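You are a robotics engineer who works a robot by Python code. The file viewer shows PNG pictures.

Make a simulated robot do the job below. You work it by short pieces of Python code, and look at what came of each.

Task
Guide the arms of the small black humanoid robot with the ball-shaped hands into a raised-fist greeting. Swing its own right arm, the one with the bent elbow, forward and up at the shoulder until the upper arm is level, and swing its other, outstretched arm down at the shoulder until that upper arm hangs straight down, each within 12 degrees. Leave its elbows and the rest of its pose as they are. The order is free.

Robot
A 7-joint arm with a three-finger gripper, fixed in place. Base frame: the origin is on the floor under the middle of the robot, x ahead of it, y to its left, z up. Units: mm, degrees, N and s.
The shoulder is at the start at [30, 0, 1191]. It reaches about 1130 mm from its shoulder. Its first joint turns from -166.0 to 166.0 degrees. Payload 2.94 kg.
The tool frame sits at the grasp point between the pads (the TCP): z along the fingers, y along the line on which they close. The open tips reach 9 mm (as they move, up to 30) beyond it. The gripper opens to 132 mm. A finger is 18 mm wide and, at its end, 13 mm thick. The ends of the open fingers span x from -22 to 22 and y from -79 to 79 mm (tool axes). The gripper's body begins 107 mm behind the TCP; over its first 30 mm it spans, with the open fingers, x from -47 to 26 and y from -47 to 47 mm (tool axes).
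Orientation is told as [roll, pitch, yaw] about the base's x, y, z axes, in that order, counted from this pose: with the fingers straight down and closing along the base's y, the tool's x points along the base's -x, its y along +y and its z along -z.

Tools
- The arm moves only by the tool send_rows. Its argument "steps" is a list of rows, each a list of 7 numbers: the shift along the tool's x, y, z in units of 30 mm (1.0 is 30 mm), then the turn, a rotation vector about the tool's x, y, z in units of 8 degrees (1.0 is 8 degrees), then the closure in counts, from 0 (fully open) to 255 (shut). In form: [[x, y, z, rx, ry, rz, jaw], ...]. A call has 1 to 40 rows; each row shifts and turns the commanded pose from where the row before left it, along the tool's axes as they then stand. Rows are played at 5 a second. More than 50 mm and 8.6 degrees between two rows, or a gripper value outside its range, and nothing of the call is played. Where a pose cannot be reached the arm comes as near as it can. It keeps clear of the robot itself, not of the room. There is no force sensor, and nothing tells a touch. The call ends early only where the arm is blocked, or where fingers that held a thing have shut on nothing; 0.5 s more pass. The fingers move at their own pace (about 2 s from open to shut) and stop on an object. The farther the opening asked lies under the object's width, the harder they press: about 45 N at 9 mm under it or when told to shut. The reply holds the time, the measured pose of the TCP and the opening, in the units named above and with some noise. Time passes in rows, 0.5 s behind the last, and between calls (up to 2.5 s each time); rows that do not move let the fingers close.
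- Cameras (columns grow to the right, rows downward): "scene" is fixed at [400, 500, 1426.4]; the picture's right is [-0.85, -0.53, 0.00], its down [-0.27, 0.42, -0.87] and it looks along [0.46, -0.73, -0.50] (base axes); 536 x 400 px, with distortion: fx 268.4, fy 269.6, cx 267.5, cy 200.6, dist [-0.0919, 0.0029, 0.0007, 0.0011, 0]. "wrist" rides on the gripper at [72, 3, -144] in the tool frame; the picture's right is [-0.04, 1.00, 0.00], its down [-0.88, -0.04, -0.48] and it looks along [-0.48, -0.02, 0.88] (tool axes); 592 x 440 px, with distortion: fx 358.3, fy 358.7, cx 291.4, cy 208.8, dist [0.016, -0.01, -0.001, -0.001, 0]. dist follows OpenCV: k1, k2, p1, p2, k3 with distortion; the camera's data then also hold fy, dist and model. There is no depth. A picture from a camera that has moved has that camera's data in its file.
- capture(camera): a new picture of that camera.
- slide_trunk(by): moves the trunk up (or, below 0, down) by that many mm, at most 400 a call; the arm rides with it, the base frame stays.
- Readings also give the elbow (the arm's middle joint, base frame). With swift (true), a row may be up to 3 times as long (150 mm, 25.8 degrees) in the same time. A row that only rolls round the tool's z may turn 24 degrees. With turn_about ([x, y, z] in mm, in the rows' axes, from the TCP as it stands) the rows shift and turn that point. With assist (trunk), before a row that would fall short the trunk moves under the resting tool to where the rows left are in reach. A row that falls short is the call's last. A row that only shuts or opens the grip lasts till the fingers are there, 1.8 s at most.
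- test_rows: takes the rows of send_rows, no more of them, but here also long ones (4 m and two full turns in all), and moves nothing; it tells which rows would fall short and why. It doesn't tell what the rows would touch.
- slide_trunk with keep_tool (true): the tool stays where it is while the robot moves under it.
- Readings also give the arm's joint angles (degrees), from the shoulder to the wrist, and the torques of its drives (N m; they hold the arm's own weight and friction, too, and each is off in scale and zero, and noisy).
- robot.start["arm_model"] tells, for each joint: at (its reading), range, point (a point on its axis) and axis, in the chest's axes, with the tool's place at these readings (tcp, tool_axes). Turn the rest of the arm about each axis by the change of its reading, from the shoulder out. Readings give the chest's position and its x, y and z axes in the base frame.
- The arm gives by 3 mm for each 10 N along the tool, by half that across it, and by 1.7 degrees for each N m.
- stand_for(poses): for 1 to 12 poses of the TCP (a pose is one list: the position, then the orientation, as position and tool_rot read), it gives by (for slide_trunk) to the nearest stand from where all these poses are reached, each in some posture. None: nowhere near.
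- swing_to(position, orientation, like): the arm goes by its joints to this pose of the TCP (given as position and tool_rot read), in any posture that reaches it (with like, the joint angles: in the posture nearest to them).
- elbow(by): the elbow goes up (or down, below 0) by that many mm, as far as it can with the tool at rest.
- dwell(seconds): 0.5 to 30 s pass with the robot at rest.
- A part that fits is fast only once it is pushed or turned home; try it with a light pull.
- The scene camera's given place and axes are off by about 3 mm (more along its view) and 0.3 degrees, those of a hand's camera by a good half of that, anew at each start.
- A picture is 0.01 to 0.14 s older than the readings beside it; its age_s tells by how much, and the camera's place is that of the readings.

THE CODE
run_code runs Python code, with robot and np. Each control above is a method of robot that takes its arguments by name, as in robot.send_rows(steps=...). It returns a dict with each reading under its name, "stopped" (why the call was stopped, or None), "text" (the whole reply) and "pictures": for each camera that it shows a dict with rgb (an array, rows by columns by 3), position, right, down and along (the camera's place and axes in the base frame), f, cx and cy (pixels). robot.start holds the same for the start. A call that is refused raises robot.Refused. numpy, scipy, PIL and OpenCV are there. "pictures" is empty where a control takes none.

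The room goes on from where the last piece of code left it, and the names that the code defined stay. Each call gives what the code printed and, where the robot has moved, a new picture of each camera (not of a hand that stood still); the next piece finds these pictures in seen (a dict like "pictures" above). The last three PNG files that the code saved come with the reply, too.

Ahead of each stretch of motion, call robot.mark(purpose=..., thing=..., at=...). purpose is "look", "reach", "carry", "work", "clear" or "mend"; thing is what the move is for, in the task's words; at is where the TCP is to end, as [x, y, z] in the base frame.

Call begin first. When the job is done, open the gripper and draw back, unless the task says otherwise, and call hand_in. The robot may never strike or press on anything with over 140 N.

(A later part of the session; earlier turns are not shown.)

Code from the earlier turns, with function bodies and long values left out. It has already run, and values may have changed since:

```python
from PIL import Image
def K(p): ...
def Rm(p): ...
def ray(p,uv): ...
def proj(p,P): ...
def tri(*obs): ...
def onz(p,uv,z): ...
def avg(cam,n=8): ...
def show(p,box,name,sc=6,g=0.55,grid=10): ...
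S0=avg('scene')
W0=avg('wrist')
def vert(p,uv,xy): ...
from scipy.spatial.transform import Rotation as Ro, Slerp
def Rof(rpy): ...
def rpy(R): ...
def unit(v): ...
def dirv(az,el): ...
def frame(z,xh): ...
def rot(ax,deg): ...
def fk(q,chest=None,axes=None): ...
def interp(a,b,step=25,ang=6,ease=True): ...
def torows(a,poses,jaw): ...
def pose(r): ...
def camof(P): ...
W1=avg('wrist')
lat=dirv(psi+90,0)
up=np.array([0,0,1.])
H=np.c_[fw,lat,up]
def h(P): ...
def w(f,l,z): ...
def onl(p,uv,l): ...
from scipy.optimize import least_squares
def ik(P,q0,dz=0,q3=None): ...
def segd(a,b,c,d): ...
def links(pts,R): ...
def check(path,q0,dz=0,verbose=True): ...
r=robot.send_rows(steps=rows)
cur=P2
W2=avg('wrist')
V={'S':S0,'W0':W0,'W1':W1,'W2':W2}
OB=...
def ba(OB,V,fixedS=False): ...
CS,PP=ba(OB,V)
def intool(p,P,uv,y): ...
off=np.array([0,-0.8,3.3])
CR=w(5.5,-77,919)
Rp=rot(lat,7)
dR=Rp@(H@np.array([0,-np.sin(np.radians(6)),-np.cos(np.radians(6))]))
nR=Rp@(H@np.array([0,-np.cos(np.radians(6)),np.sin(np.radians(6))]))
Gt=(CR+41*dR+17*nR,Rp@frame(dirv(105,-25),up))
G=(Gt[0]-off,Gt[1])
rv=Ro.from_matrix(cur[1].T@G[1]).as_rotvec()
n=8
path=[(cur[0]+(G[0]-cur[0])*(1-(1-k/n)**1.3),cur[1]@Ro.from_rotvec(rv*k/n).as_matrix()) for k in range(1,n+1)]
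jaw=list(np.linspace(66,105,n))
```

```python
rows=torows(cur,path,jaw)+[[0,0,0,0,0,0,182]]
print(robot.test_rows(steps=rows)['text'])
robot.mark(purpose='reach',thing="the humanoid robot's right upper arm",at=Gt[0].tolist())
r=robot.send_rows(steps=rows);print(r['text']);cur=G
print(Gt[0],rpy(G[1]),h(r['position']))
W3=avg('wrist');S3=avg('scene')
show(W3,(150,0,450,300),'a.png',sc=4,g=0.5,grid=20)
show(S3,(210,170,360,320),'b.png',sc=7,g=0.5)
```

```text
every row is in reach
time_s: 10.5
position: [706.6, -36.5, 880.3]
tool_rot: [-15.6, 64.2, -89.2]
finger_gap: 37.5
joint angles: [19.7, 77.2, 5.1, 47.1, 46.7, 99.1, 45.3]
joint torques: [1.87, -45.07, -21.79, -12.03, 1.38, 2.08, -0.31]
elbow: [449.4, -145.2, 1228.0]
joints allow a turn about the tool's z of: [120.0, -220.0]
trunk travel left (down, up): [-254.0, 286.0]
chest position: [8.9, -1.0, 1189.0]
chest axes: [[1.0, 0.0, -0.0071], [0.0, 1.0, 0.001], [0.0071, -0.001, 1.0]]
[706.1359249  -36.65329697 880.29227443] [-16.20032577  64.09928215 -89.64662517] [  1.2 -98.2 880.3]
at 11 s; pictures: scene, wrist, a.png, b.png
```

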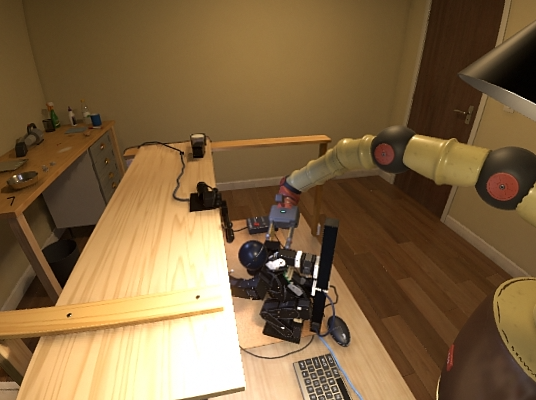

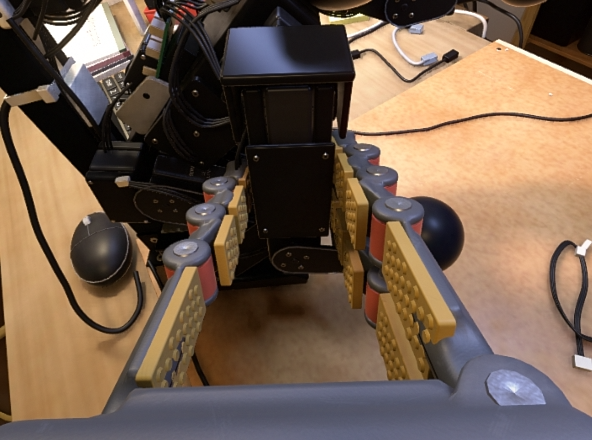

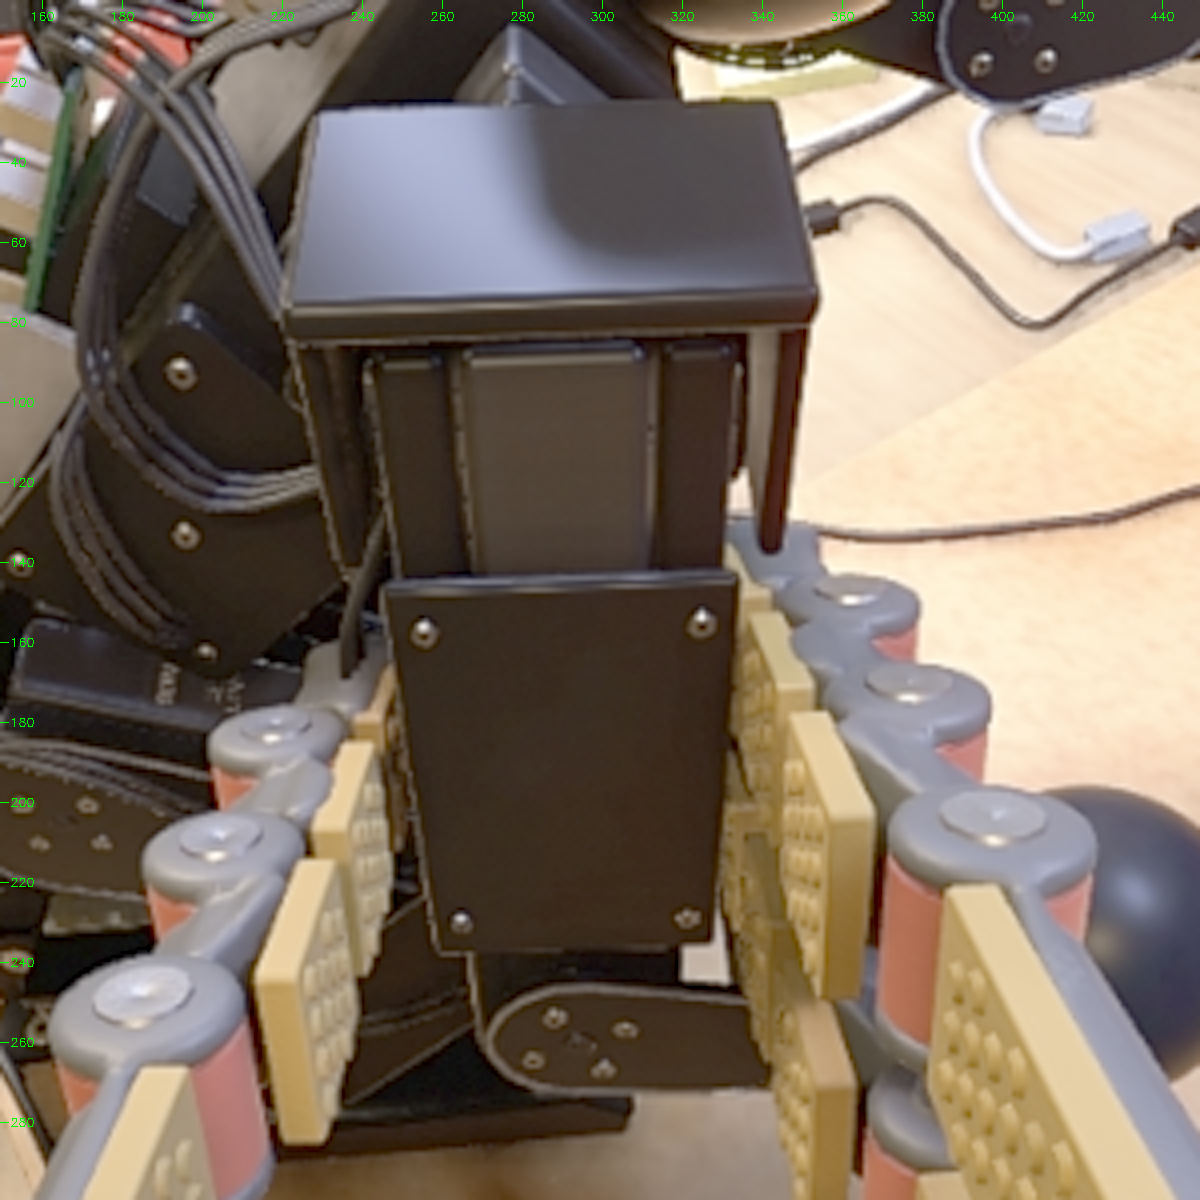

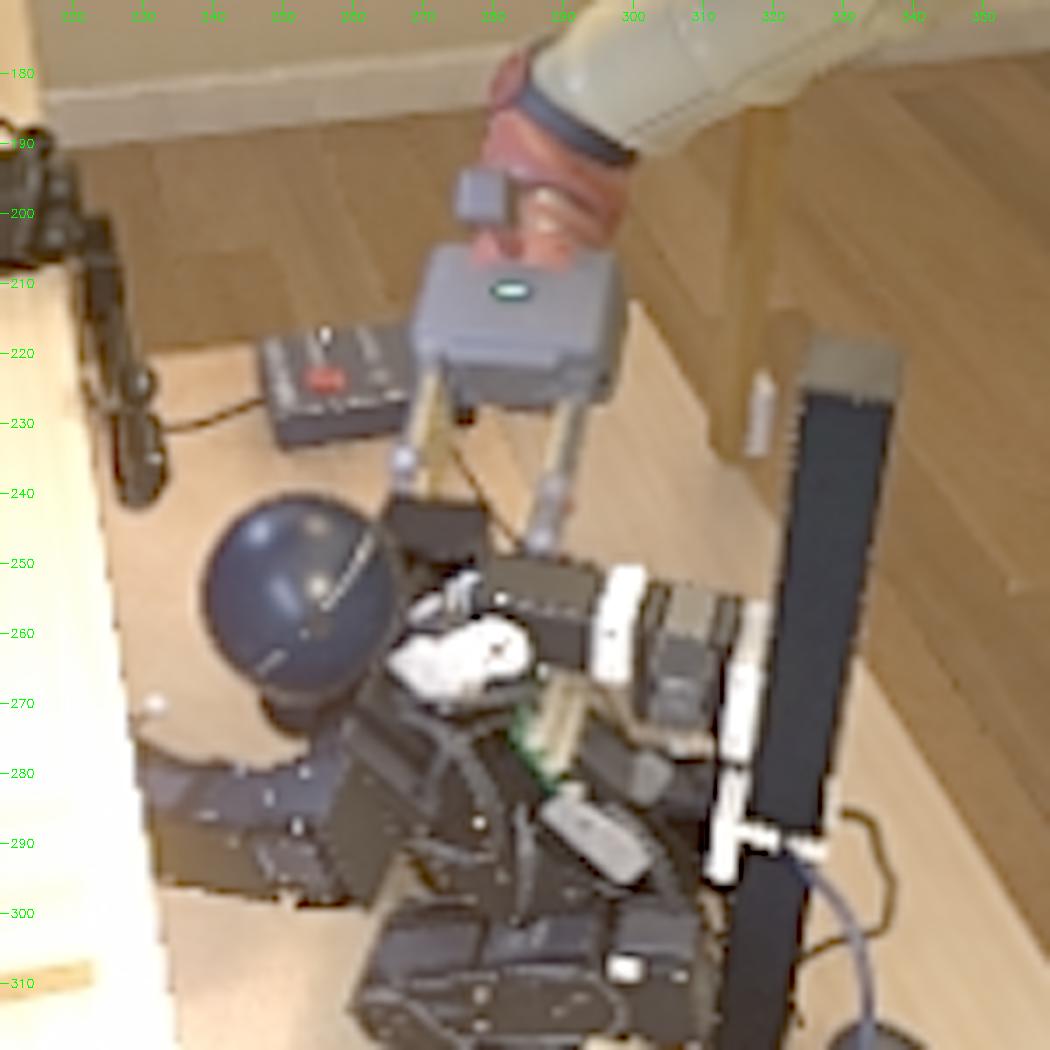

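```python
W3o={'p1':(255.5,157.5),'p2':(324.8,155),'p3':(264.5,229.8),'p4':(321.3,228.8),'e1':(288.3,253.8),'e2':(305.8,256.8),'e3':(282.8,264.5),'e4':(300.3,266.3),'tors2':(194.5,92.5),'tors3':(195.8,133)}
for n,uv in W3o.items(): print(n,(proj(W3,PP[n])[0]-uv).round(1))
def arcR(a): return (CR+rot(lat,-a)@(Gt[0]-CR)-off,rot(lat,-a)@Gt[1])
path=[arcR(a) for a in [2,5,9,13,17,21,25,29,33,37,40]]
check(path+[arcR(a) for a in range(45,101,5)],r['joint angles'])
print(robot.test_rows(steps=torows(cur,path+[arcR(a) for a in range(45,101,5)],182))['text'])
rows=torows(cur,path,182)
robot.mark(purpose='work',thing="the humanoid robot's right arm, swung forward and up at the shoulder",at=(arcR(98)[0]+off).tolist())
r=robot.send_rows(steps=rows);print(r['text']);cur=path[-1]
print(cur[0]+off,rpy(cur[1]))
W4=avg('wrist');S4=avg('scene')
show(W4,(150,0,450,300),'a.png',sc=4,g=0.5,grid=20)
show(S4,(210,200,360,350),'b.png',sc=7,g=0.5)
```

```text
p1 [-2.3  2.9]
p2 [0.3 2.4]
p3 [0.  4.3]
p4 [-0.6  3.3]
e1 [0.8 3.4]
e2 [1.  3.6]
e3 [-0.4  3.4]
e4 [1.2 4.1]
tors2 [-0.6  0.8]
tors3 [42.  -3.6]
{'post': (49, 'wrist', 22), 'bar': (86, 'fore2', 0), 'stand': (131, 'upper', 0)}
qmin [ 20.  75.   5.  44.  47.  89. -56.] qmax [ 23.  79.   5.  60.  80. 100.  45.] qend [ 23.  79.   5.  58.  80.  99. -56.] elbow [ 440. -176. 1213.] wrist [ 702. -288.  912.]
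every row is in reach
time_s: 13.2
position: [728.9, -29.9, 884.2]
tool_rot: [56.7, 49.2, -25.5]
finger_gap: 38.0
joint angles: [21.7, 69.5, 12.7, 54.3, 59.4, 89.2, 3.3]
joint torques: [-0.13, -47.14, -23.53, -13.4, 3.02, 1.71, -0.25]
elbow: [437.2, -163.3, 1257.8]
joints allow a turn about the tool's z of: [170.0, -180.0]
trunk travel left (down, up): [-254.0, 286.0]
chest position: [7.1, -2.0, 1190.0]
chest axes: [[1.0, 0.0, -0.0063], [0.0, 1.0, 0.0015], [0.0063, -0.0015, 1.0]]
[731.24301232 -29.92587318 886.29317812] [ 56.94492568  49.47245601 -25.56939256]
at 13 s; pictures: scene, wrist, a.png, b.png
```

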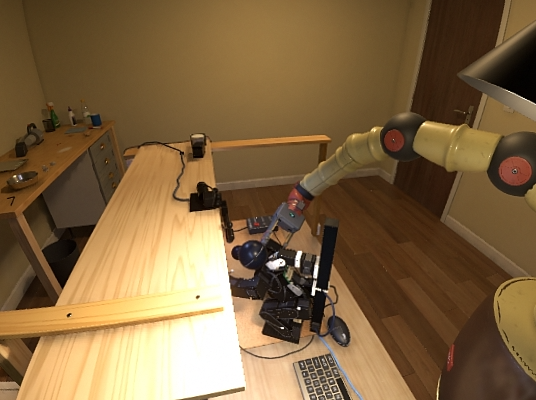

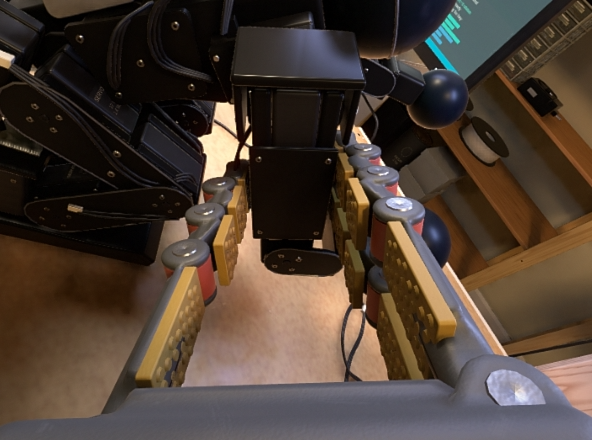

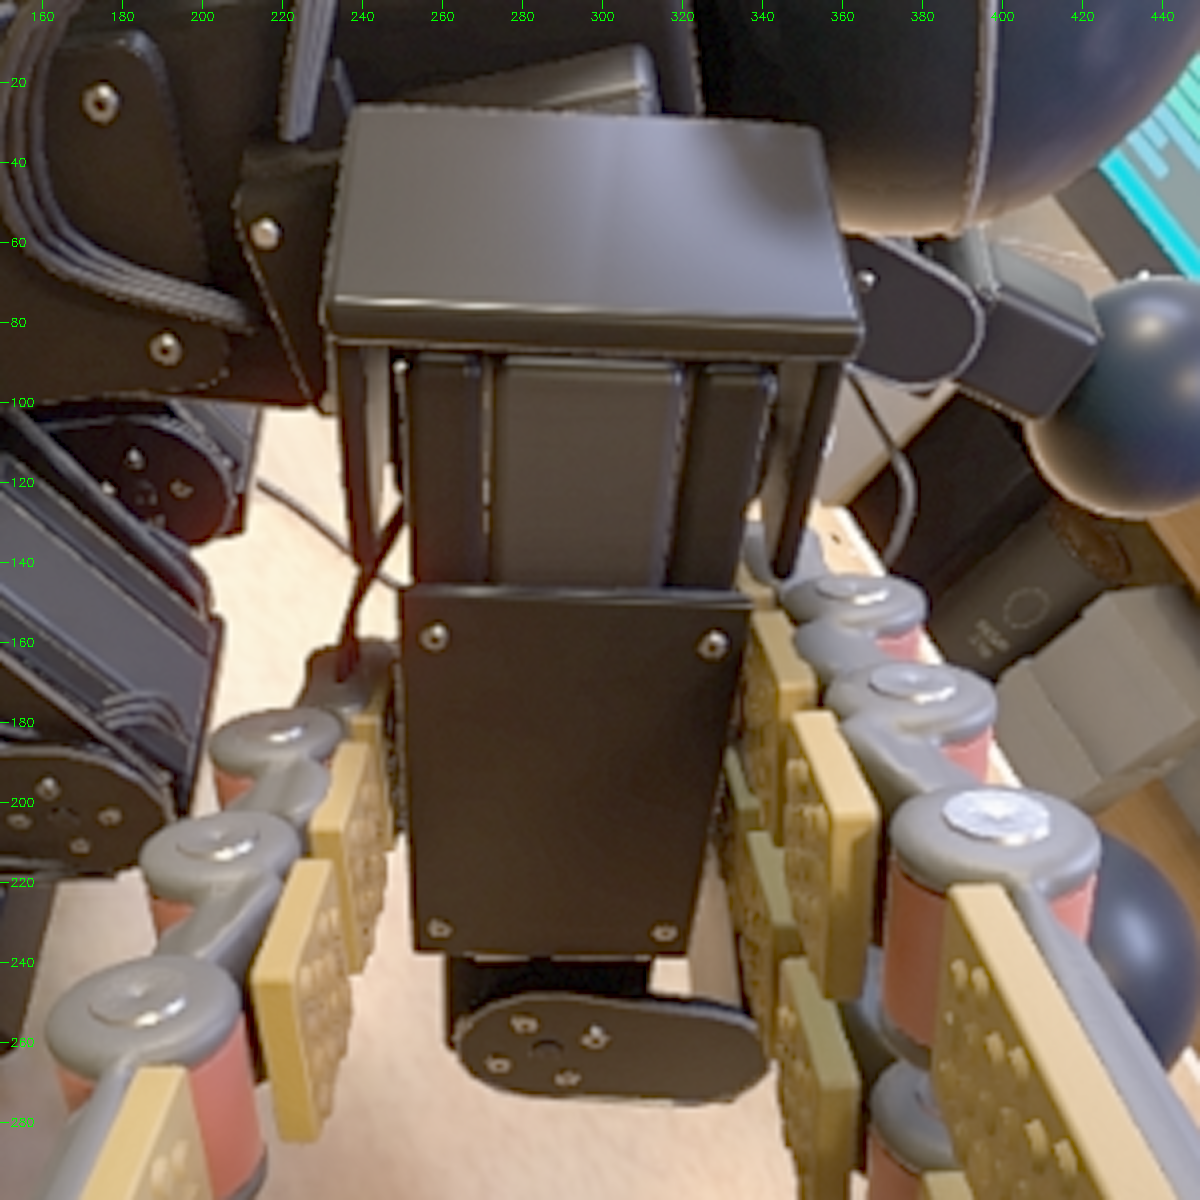

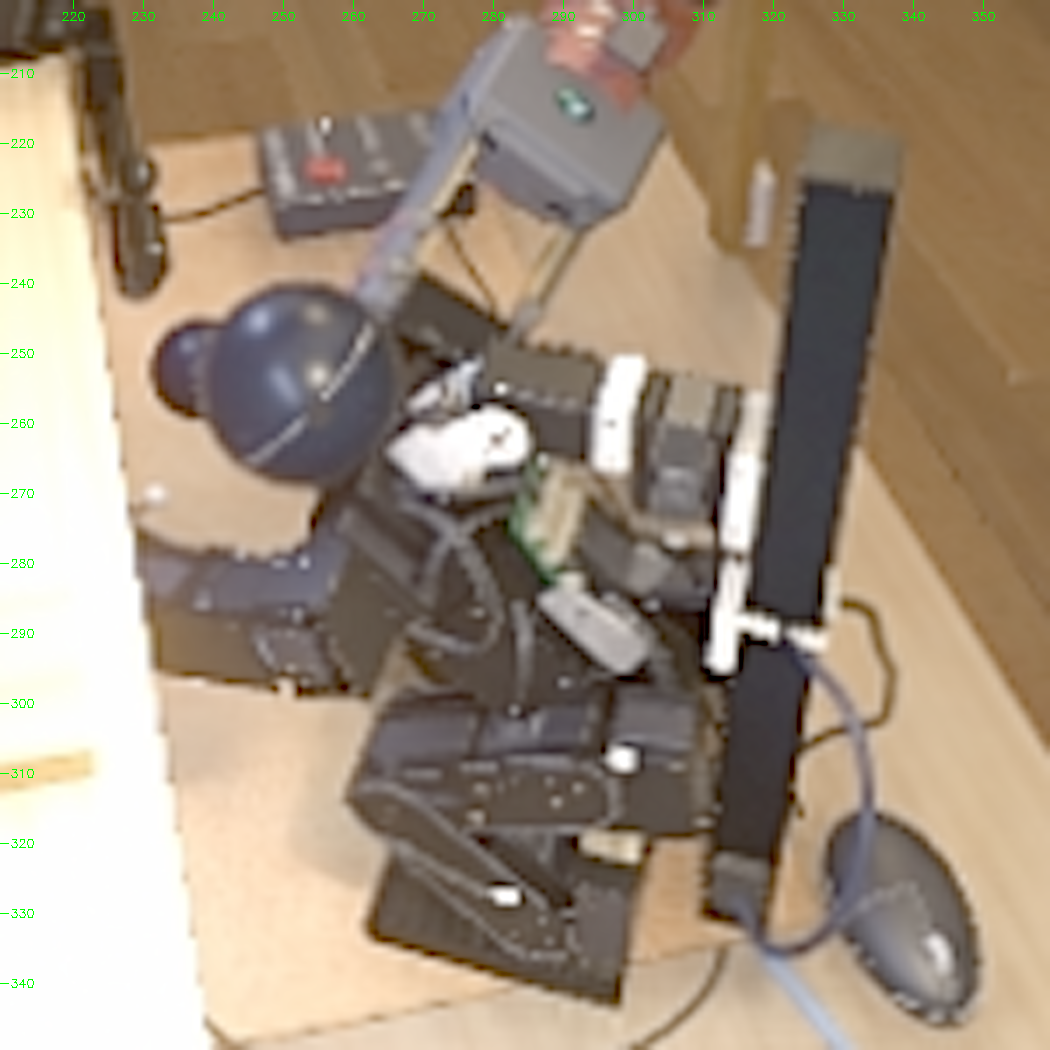

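```python
def arcR2(a,lead):
    p,R=arcR(a);return (p+R[:,1]*lead,R)
angs=[42,46,50,54,58,62,66,70,74,78,82,86,90,94,97,98.5]
path=[arcR2(a,min(2,0.7*(i+1))) for i,a in enumerate(angs)]
rows=torows(cur,path,182)
r=robot.send_rows(steps=rows);print(r['text']);cur=path[-1]
print(cur[0]+off,rpy(cur[1]))
W5=avg('wrist');S5=avg('scene')
show(W5,(150,0,450,300),'a.png',sc=4,g=0.5,grid=20)
show(S5,(210,200,360,350),'b.png',sc=7,g=0.5)
```

```text
time_s: 16.7
position: [747.9, -23.7, 920.6]
tool_rot: [90.4, -1.9, -10.2]
finger_gap: 38.0
joint angles: [23.4, 70.5, 19.9, 51.2, 79.8, 98.5, -54.6]
joint torques: [2.66, -47.09, -23.79, -12.69, 2.63, 3.86, -0.2]
elbow: [426.1, -171.4, 1223.9]
joints allow a turn about the tool's z of: [220.0, -120.0]
trunk travel left (down, up): [-254.0, 286.0]
chest position: [8.9, -1.3, 1189.9]
chest axes: [[1.0, 0.0, -0.0075], [0.0, 1.0, 0.0009], [0.0075, -0.0009, 1.0]]
[748.33278798 -25.34668159 922.02017411] [ 90.63404638  -1.35943394 -10.00752231]
at 17 s; pictures: scene, wrist, a.png, b.png
```

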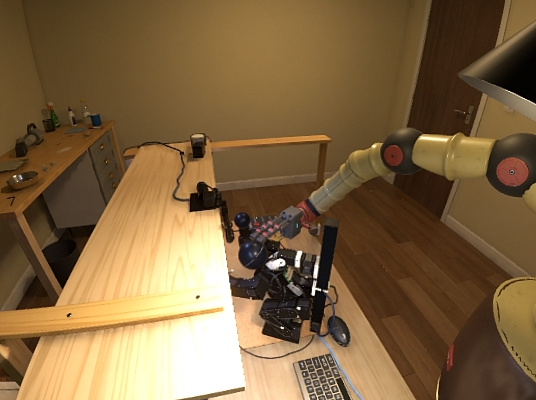

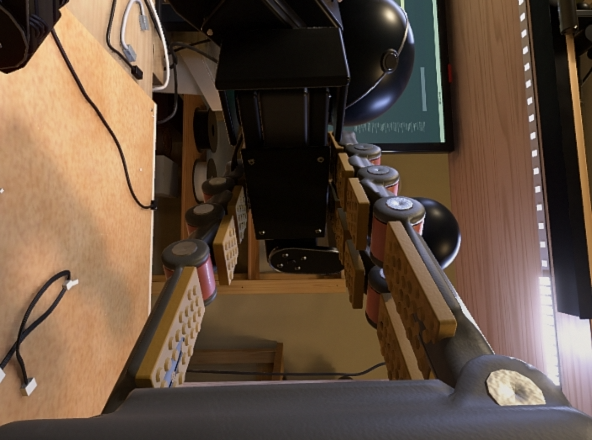

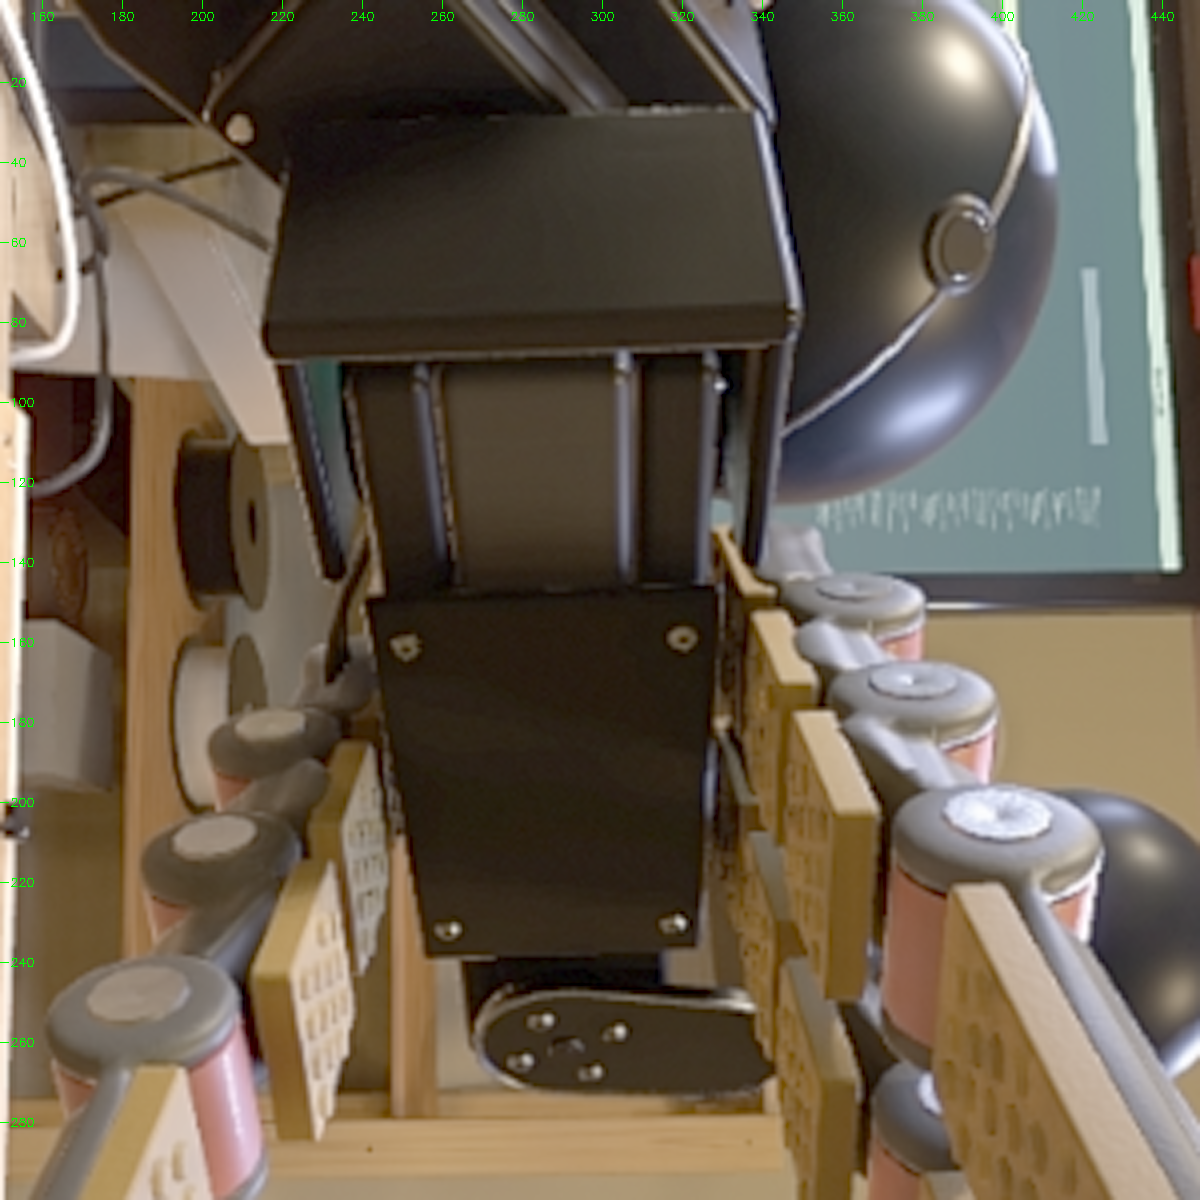

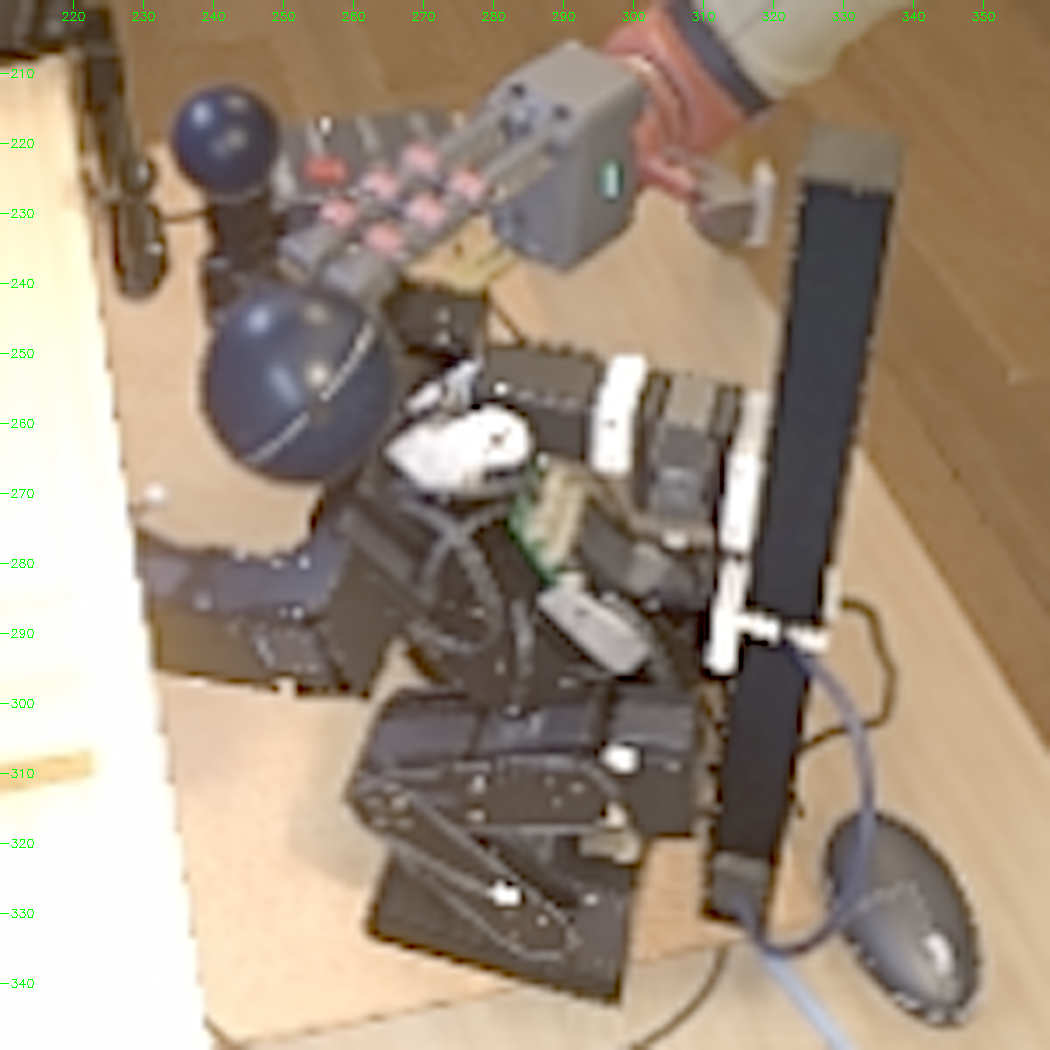

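```python
W5o={'p1':(250.8,161),'p2':(320,158.8),'p3':(261.5,232),'p4':(318,230.3),'e1':(284.5,254.5),'e2':(303,257.3),'e3':(279.5,264.8),'e4':(297,267.5),'tbo':(215.5,80),'tfo':(348.5,74.5)}
def fitarm(cam,obs,extra=[]):
    def f(x):
        Rr=rot(lat,-x[0]);res=[proj(cam,CR+Rr@(PP[n]-CR)+x[1:4])[0]-uv for n,uv in obs.items()]
        for c,n,uv in extra: res.append(proj(c,CR+Rr@(PP[n]-CR))[0]-uv)
        return np.r_[np.concatenate(res),x[1:4]/3]
    o=least_squares(f,[50,0,0,0]);return o.x.round(1),np.abs(o.fun).max().round(1)
print(fitarm(W3,{k:v for k,v in W3o.items() if k[0] in 'pe'}),fitarm(W5,W5o))
print(proj(CS['S'],CR+rot(lat,-99)@(PP['ball']-CR)))
a=show(W5,(0,0,592,440),None,sc=2,g=0.5,grid=50);Image.fromarray(np.rot90(a)).save('a.png')
a=show(W4,(0,0,592,440),'b.png',sc=2,g=0.5,grid=50)
a=show(S5,(0,0,536,400),'c.png',sc=3,g=0.8,grid=50)
```

```text
(array([-0.6, -0.4,  2.9, -1.5]), np.float64(1.1)) (array([98.5, -0.9,  1.2, -1.8]), np.float64(1.6))
[[241.46398927 219.03211351]]
at 17 s; pictures: a.png, b.png, c.png
```

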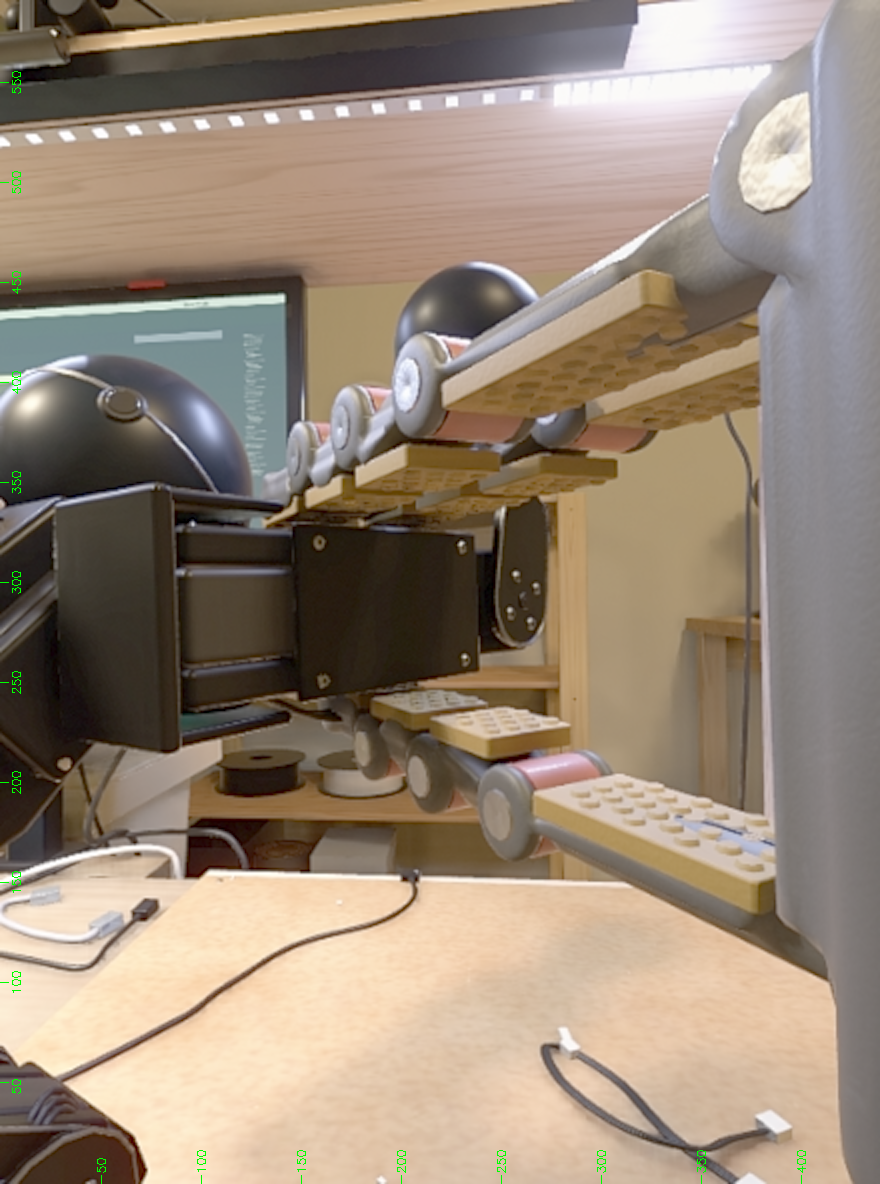

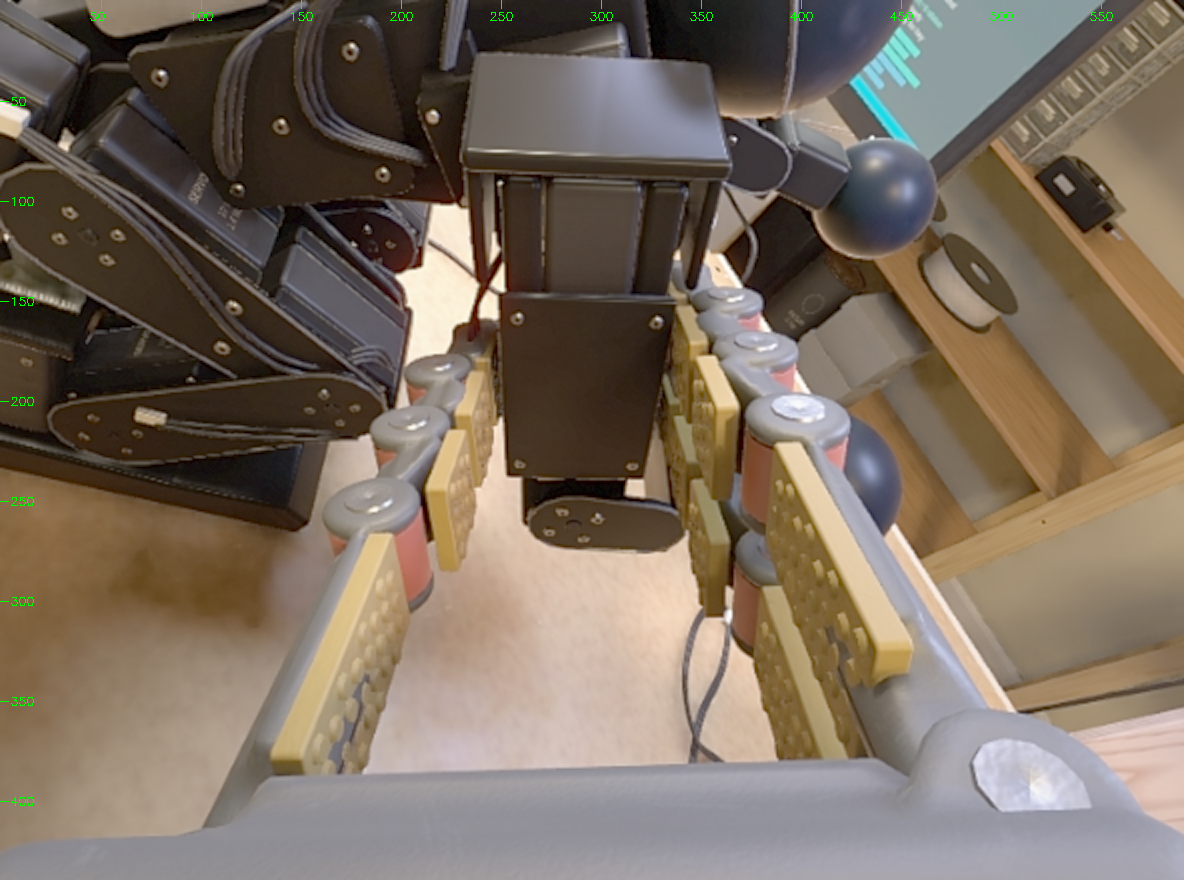

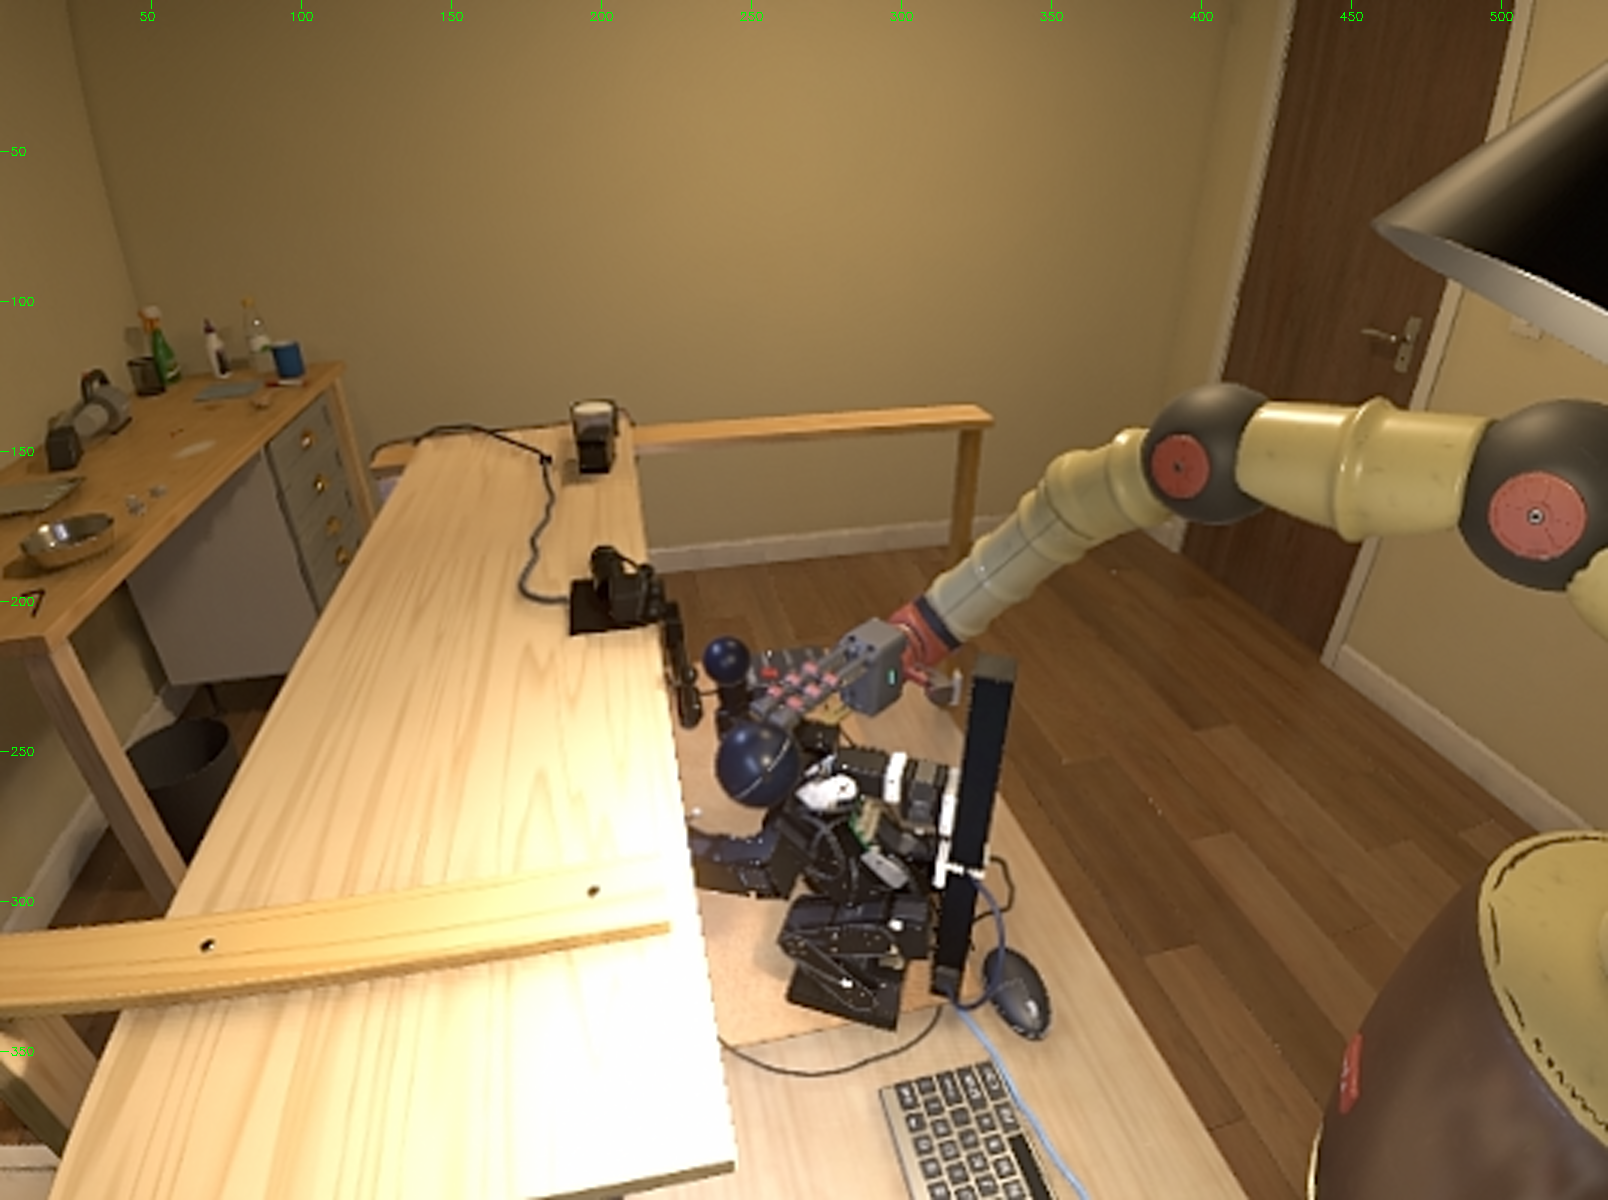

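```python
Sc=CS['S']
o,d1=ray(Sc,(245,387));_,d2=ray(Sc,(214,175));nn=unit(np.cross(d1,d2))
def onplane(p,uv,o0,n):
    o,d=ray(p,uv);return (o+d*((o0-o)@n)/(d@n)).round(1)
for uv in[(571.5,40),(567,40),(582,130),(577,130),(591,205),(586,205)]: print('edge',uv,onplane(W5,uv,o,nn))
print('cam end',tri((Sc,(229,223)),(W5,(566,33))))
print('mon corner',tri((W1,(348,73.5)),(W4,(466,88))))
print('mon teal corner',tri((W1,(342,65)),(W4,(455,73))))
for uv in[(38,175),(130,140),(47,200),(0,232),(18,230),(75,193)]: print('rack/desk',uv,onz(W1,uv,716))
print('cork corner',tri((W2,(328,67)),(W3,(497,40)),(W5,(156,104))))
print('l elbow screws',h(tri((CS['W2'],(285.5,58)),(W3,(394.5,15.5)))[0]),h(tri((CS['W2'],(296,56.5)),(W3,(411,14.5)))[0]))
print('lball',h(tri((CS['W2'],(359.7,15.5)),(CS['W1'],(343,92)),(W4,(437,98.5)))[0]))
show(W1,(0,0,200,200),'a.png',sc=5,g=0.6,grid=20)
show(W3,(0,0,592,200),'b.png',sc=2.5,g=0.5,grid=20)
```

```text
edge (571.5, 40) [ 727.5  158.6 1148.4]
edge (567, 40) [ 727.4  158.6 1144.7]
edge (582, 130) [ 780.6  105.5 1149.4]
edge (577, 130) [ 780.5  105.4 1145.4]
edge (591, 205) [ 822.6   63.4 1150.4]
edge (586, 205) [ 822.5   63.4 1146.4]
cam end (array([ 714.2,  139.6, 1112.4]), [12.8, 12.8])
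mon corner (array([845.8, 187.5, 906.2]), [1.5, 1.5])
mon teal corner (array([850.9, 229.3, 901.4]), [4.1, 4.1])
rack/desk (38, 175) [292.2 419.5 716. ]
rack/desk (130, 140) [468.9 483.7 716. ]
rack/desk (47, 200) [319.2 326.1 716. ]
rack/desk (0, 232) [255.4 265.3 716. ]
rack/desk (18, 230) [283.2 258.7 716. ]
rack/desk (75, 193) [366.2 327.7 716. ]
cork corner (array([857.8, 360.8, 723.3]), [1.1, 1.2, 1.9])
l elbow screws [ 68.5  30.8 888.3] [ 78.3  29.8 887.6]
lball [152.2  43.8 900.1]
at 17 s; pictures: a.png, b.png
```

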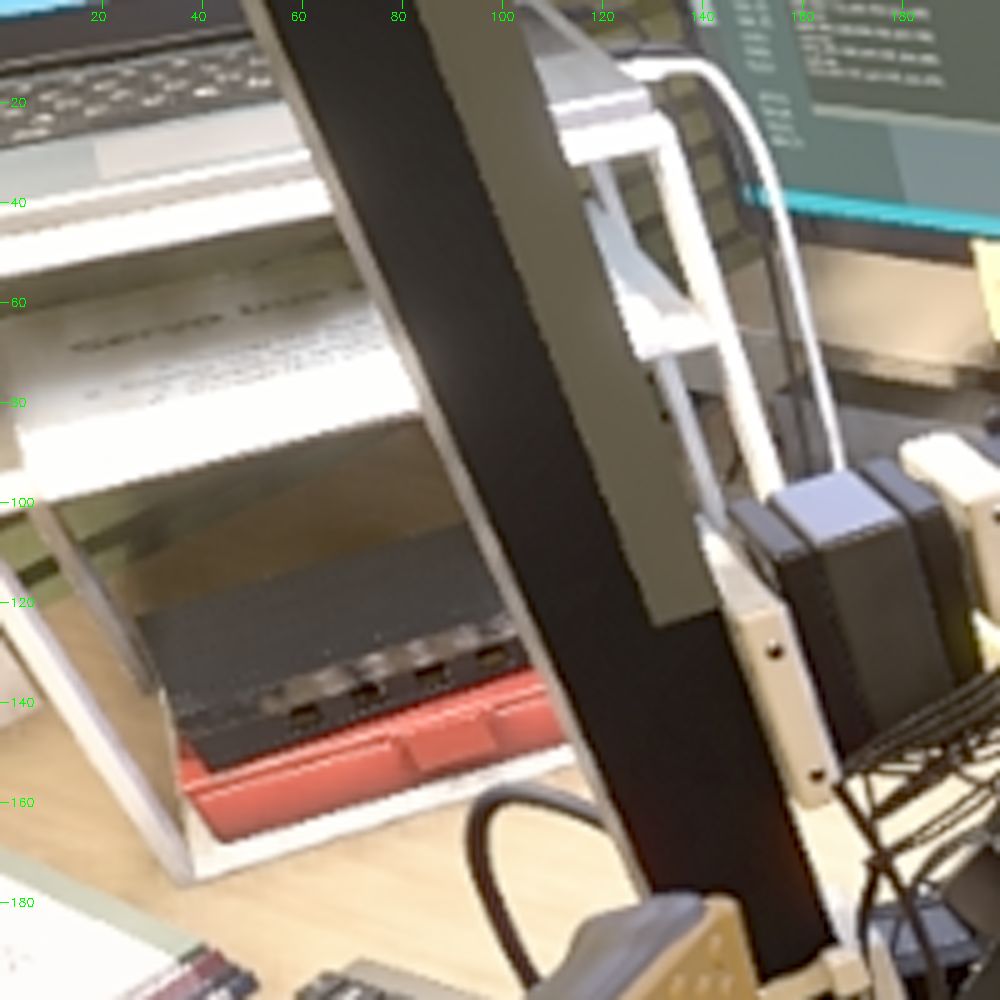

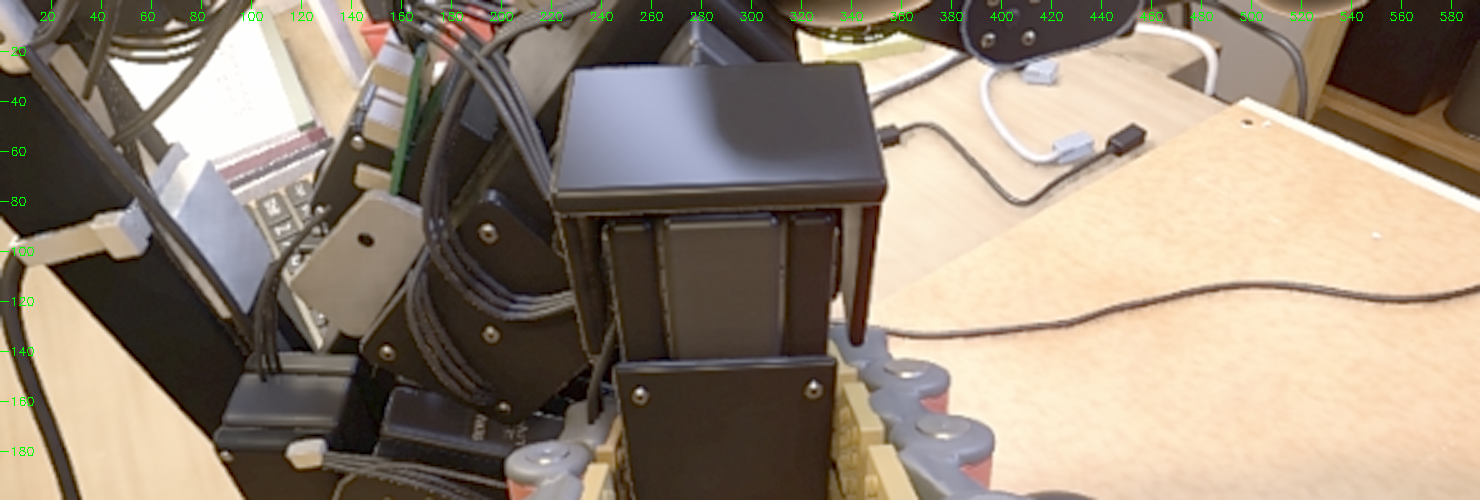

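```python
print('monitor left',onz(W1,(148,38),901),'rack top',vert(W1,(131,23),onz(W1,(160,130),716)[:2]),onz(W1,(160,130),716))
print('cable',tri((W1,(150,300)),(Sc,(333,315))),tri((W1,(95,165)),(W0,(590,150))))
tip0=cur[0]+28*cur[1][:,2]
def retreatR(dl,df,dz,yaw,tilt=0):
    R=rot(up,-yaw)@cur[1];R=R@rot([1,0,0],tilt)
    return (tip0+H@np.array([df,-dl,dz])-28*R[:,2],R)
path=[cur]+[retreatR(*a) for a in[(6,-3,0,1.5),(17,-8,0,4.5),(31,-15,0,8),(46,-25,0,11),(61,-41,1,13),(74,-63,2,14,3),(83,-88,3,14,7),(88,-114,4,14,12),(90,-134,4,14,16)]]
print(path[-1][0],path[-1][1].round(2))
q=check(path,r['joint angles'])
for q3 in (20,40,60,80):
    qq,pts,c=ik(path[-1],q,-250,q3);print(qq.round(),pts[2].round(),pts[3].round(),round(c,1))
```

```text
monitor left [567.7 537.7 901. ] rack top [546.2 501.7 940.5] [535.7 501.3 716. ]
cable (array([495.7, -11.7, 772. ]), [2.0, 2.0]) (array([485.6,  68. , 914.8]), [0.2, 0.2])
[ 635.90512195 -143.18002346  930.44737494] [[-0.91  0.09  0.4 ]
 [ 0.41  0.25  0.88]
 [-0.02  0.96 -0.26]]
{'post': (45, 'wrist', 2), 'bar': (149, 'fore2', 0), 'stand': (152, 'fore1', 0)}
qmin [ 23.  53.  20.  48.  72.  82. -65.] qmax [ 37.  73.  20.  81.  84.  99. -52.] qend [ 37.  53.  20.  81.  72.  82. -65.] elbow [ 352. -245. 1352.] wrist [ 529. -379. 1001.]
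[ 37.  28.  20.  86.  70.  88. -47.] [ 114.  -64. 1139.] [ 269. -182. 1257.] 0.0
[ 37.  18.  40.  72.  70.  90. -43.] [  86.  -44. 1153.] [ 256. -172. 1235.] 0.0
[ 37.  10.  60.  55.  70.  91. -38.] [  60.  -24. 1162.] [ 239. -159. 1200.] 0.0
[ 37.   3.  80.  34.  71.  94. -31.] [  39.   -8. 1165.] [ 220. -145. 1150.] 0.0
at 17 s; pictures: none, as the robot has not moved
```

```python
rows=[[0,0,0,0,0,0,150]]+torows(cur,path[1:],[150,150,150,140,130,120,115,115,115])
print(robot.test_rows(steps=rows)['text'])
robot.mark(purpose='clear',thing="the humanoid robot's right arm",at=path[-1][0].tolist())
r=robot.send_rows(steps=rows);print(r['text']);cur=path[-1]
W6=avg('wrist');S6=avg('scene')
a=show(W6,(0,0,592,440),'a.png',sc=2.5,g=0.5,grid=20)
show(S6,(210,200,360,350),'b.png',sc=7,g=0.5)
```

```text
every row is in reach
time_s: 19.6
position: [634.3, -145.9, 932.5]
tool_rot: [75.0, -1.7, -24.1]
finger_gap: 72.7
joint angles: [37.6, 47.7, 28.9, 75.8, 71.7, 82.5, -65.0]
joint torques: [1.24, -37.16, -16.69, -8.94, 0.97, 2.2, -0.08]
elbow: [338.9, -239.7, 1352.3]
joints allow a turn about the tool's z of: [240.0, -110.0]
trunk travel left (down, up): [-254.0, 286.0]
chest position: [4.9, -1.6, 1188.6]
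chest axes: [[1.0, 0.0001, -0.0045], [-0.0001, 1.0, 0.002], [0.0045, -0.002, 1.0]]
at 20 s; pictures: scene, wrist, a.png, b.png
```

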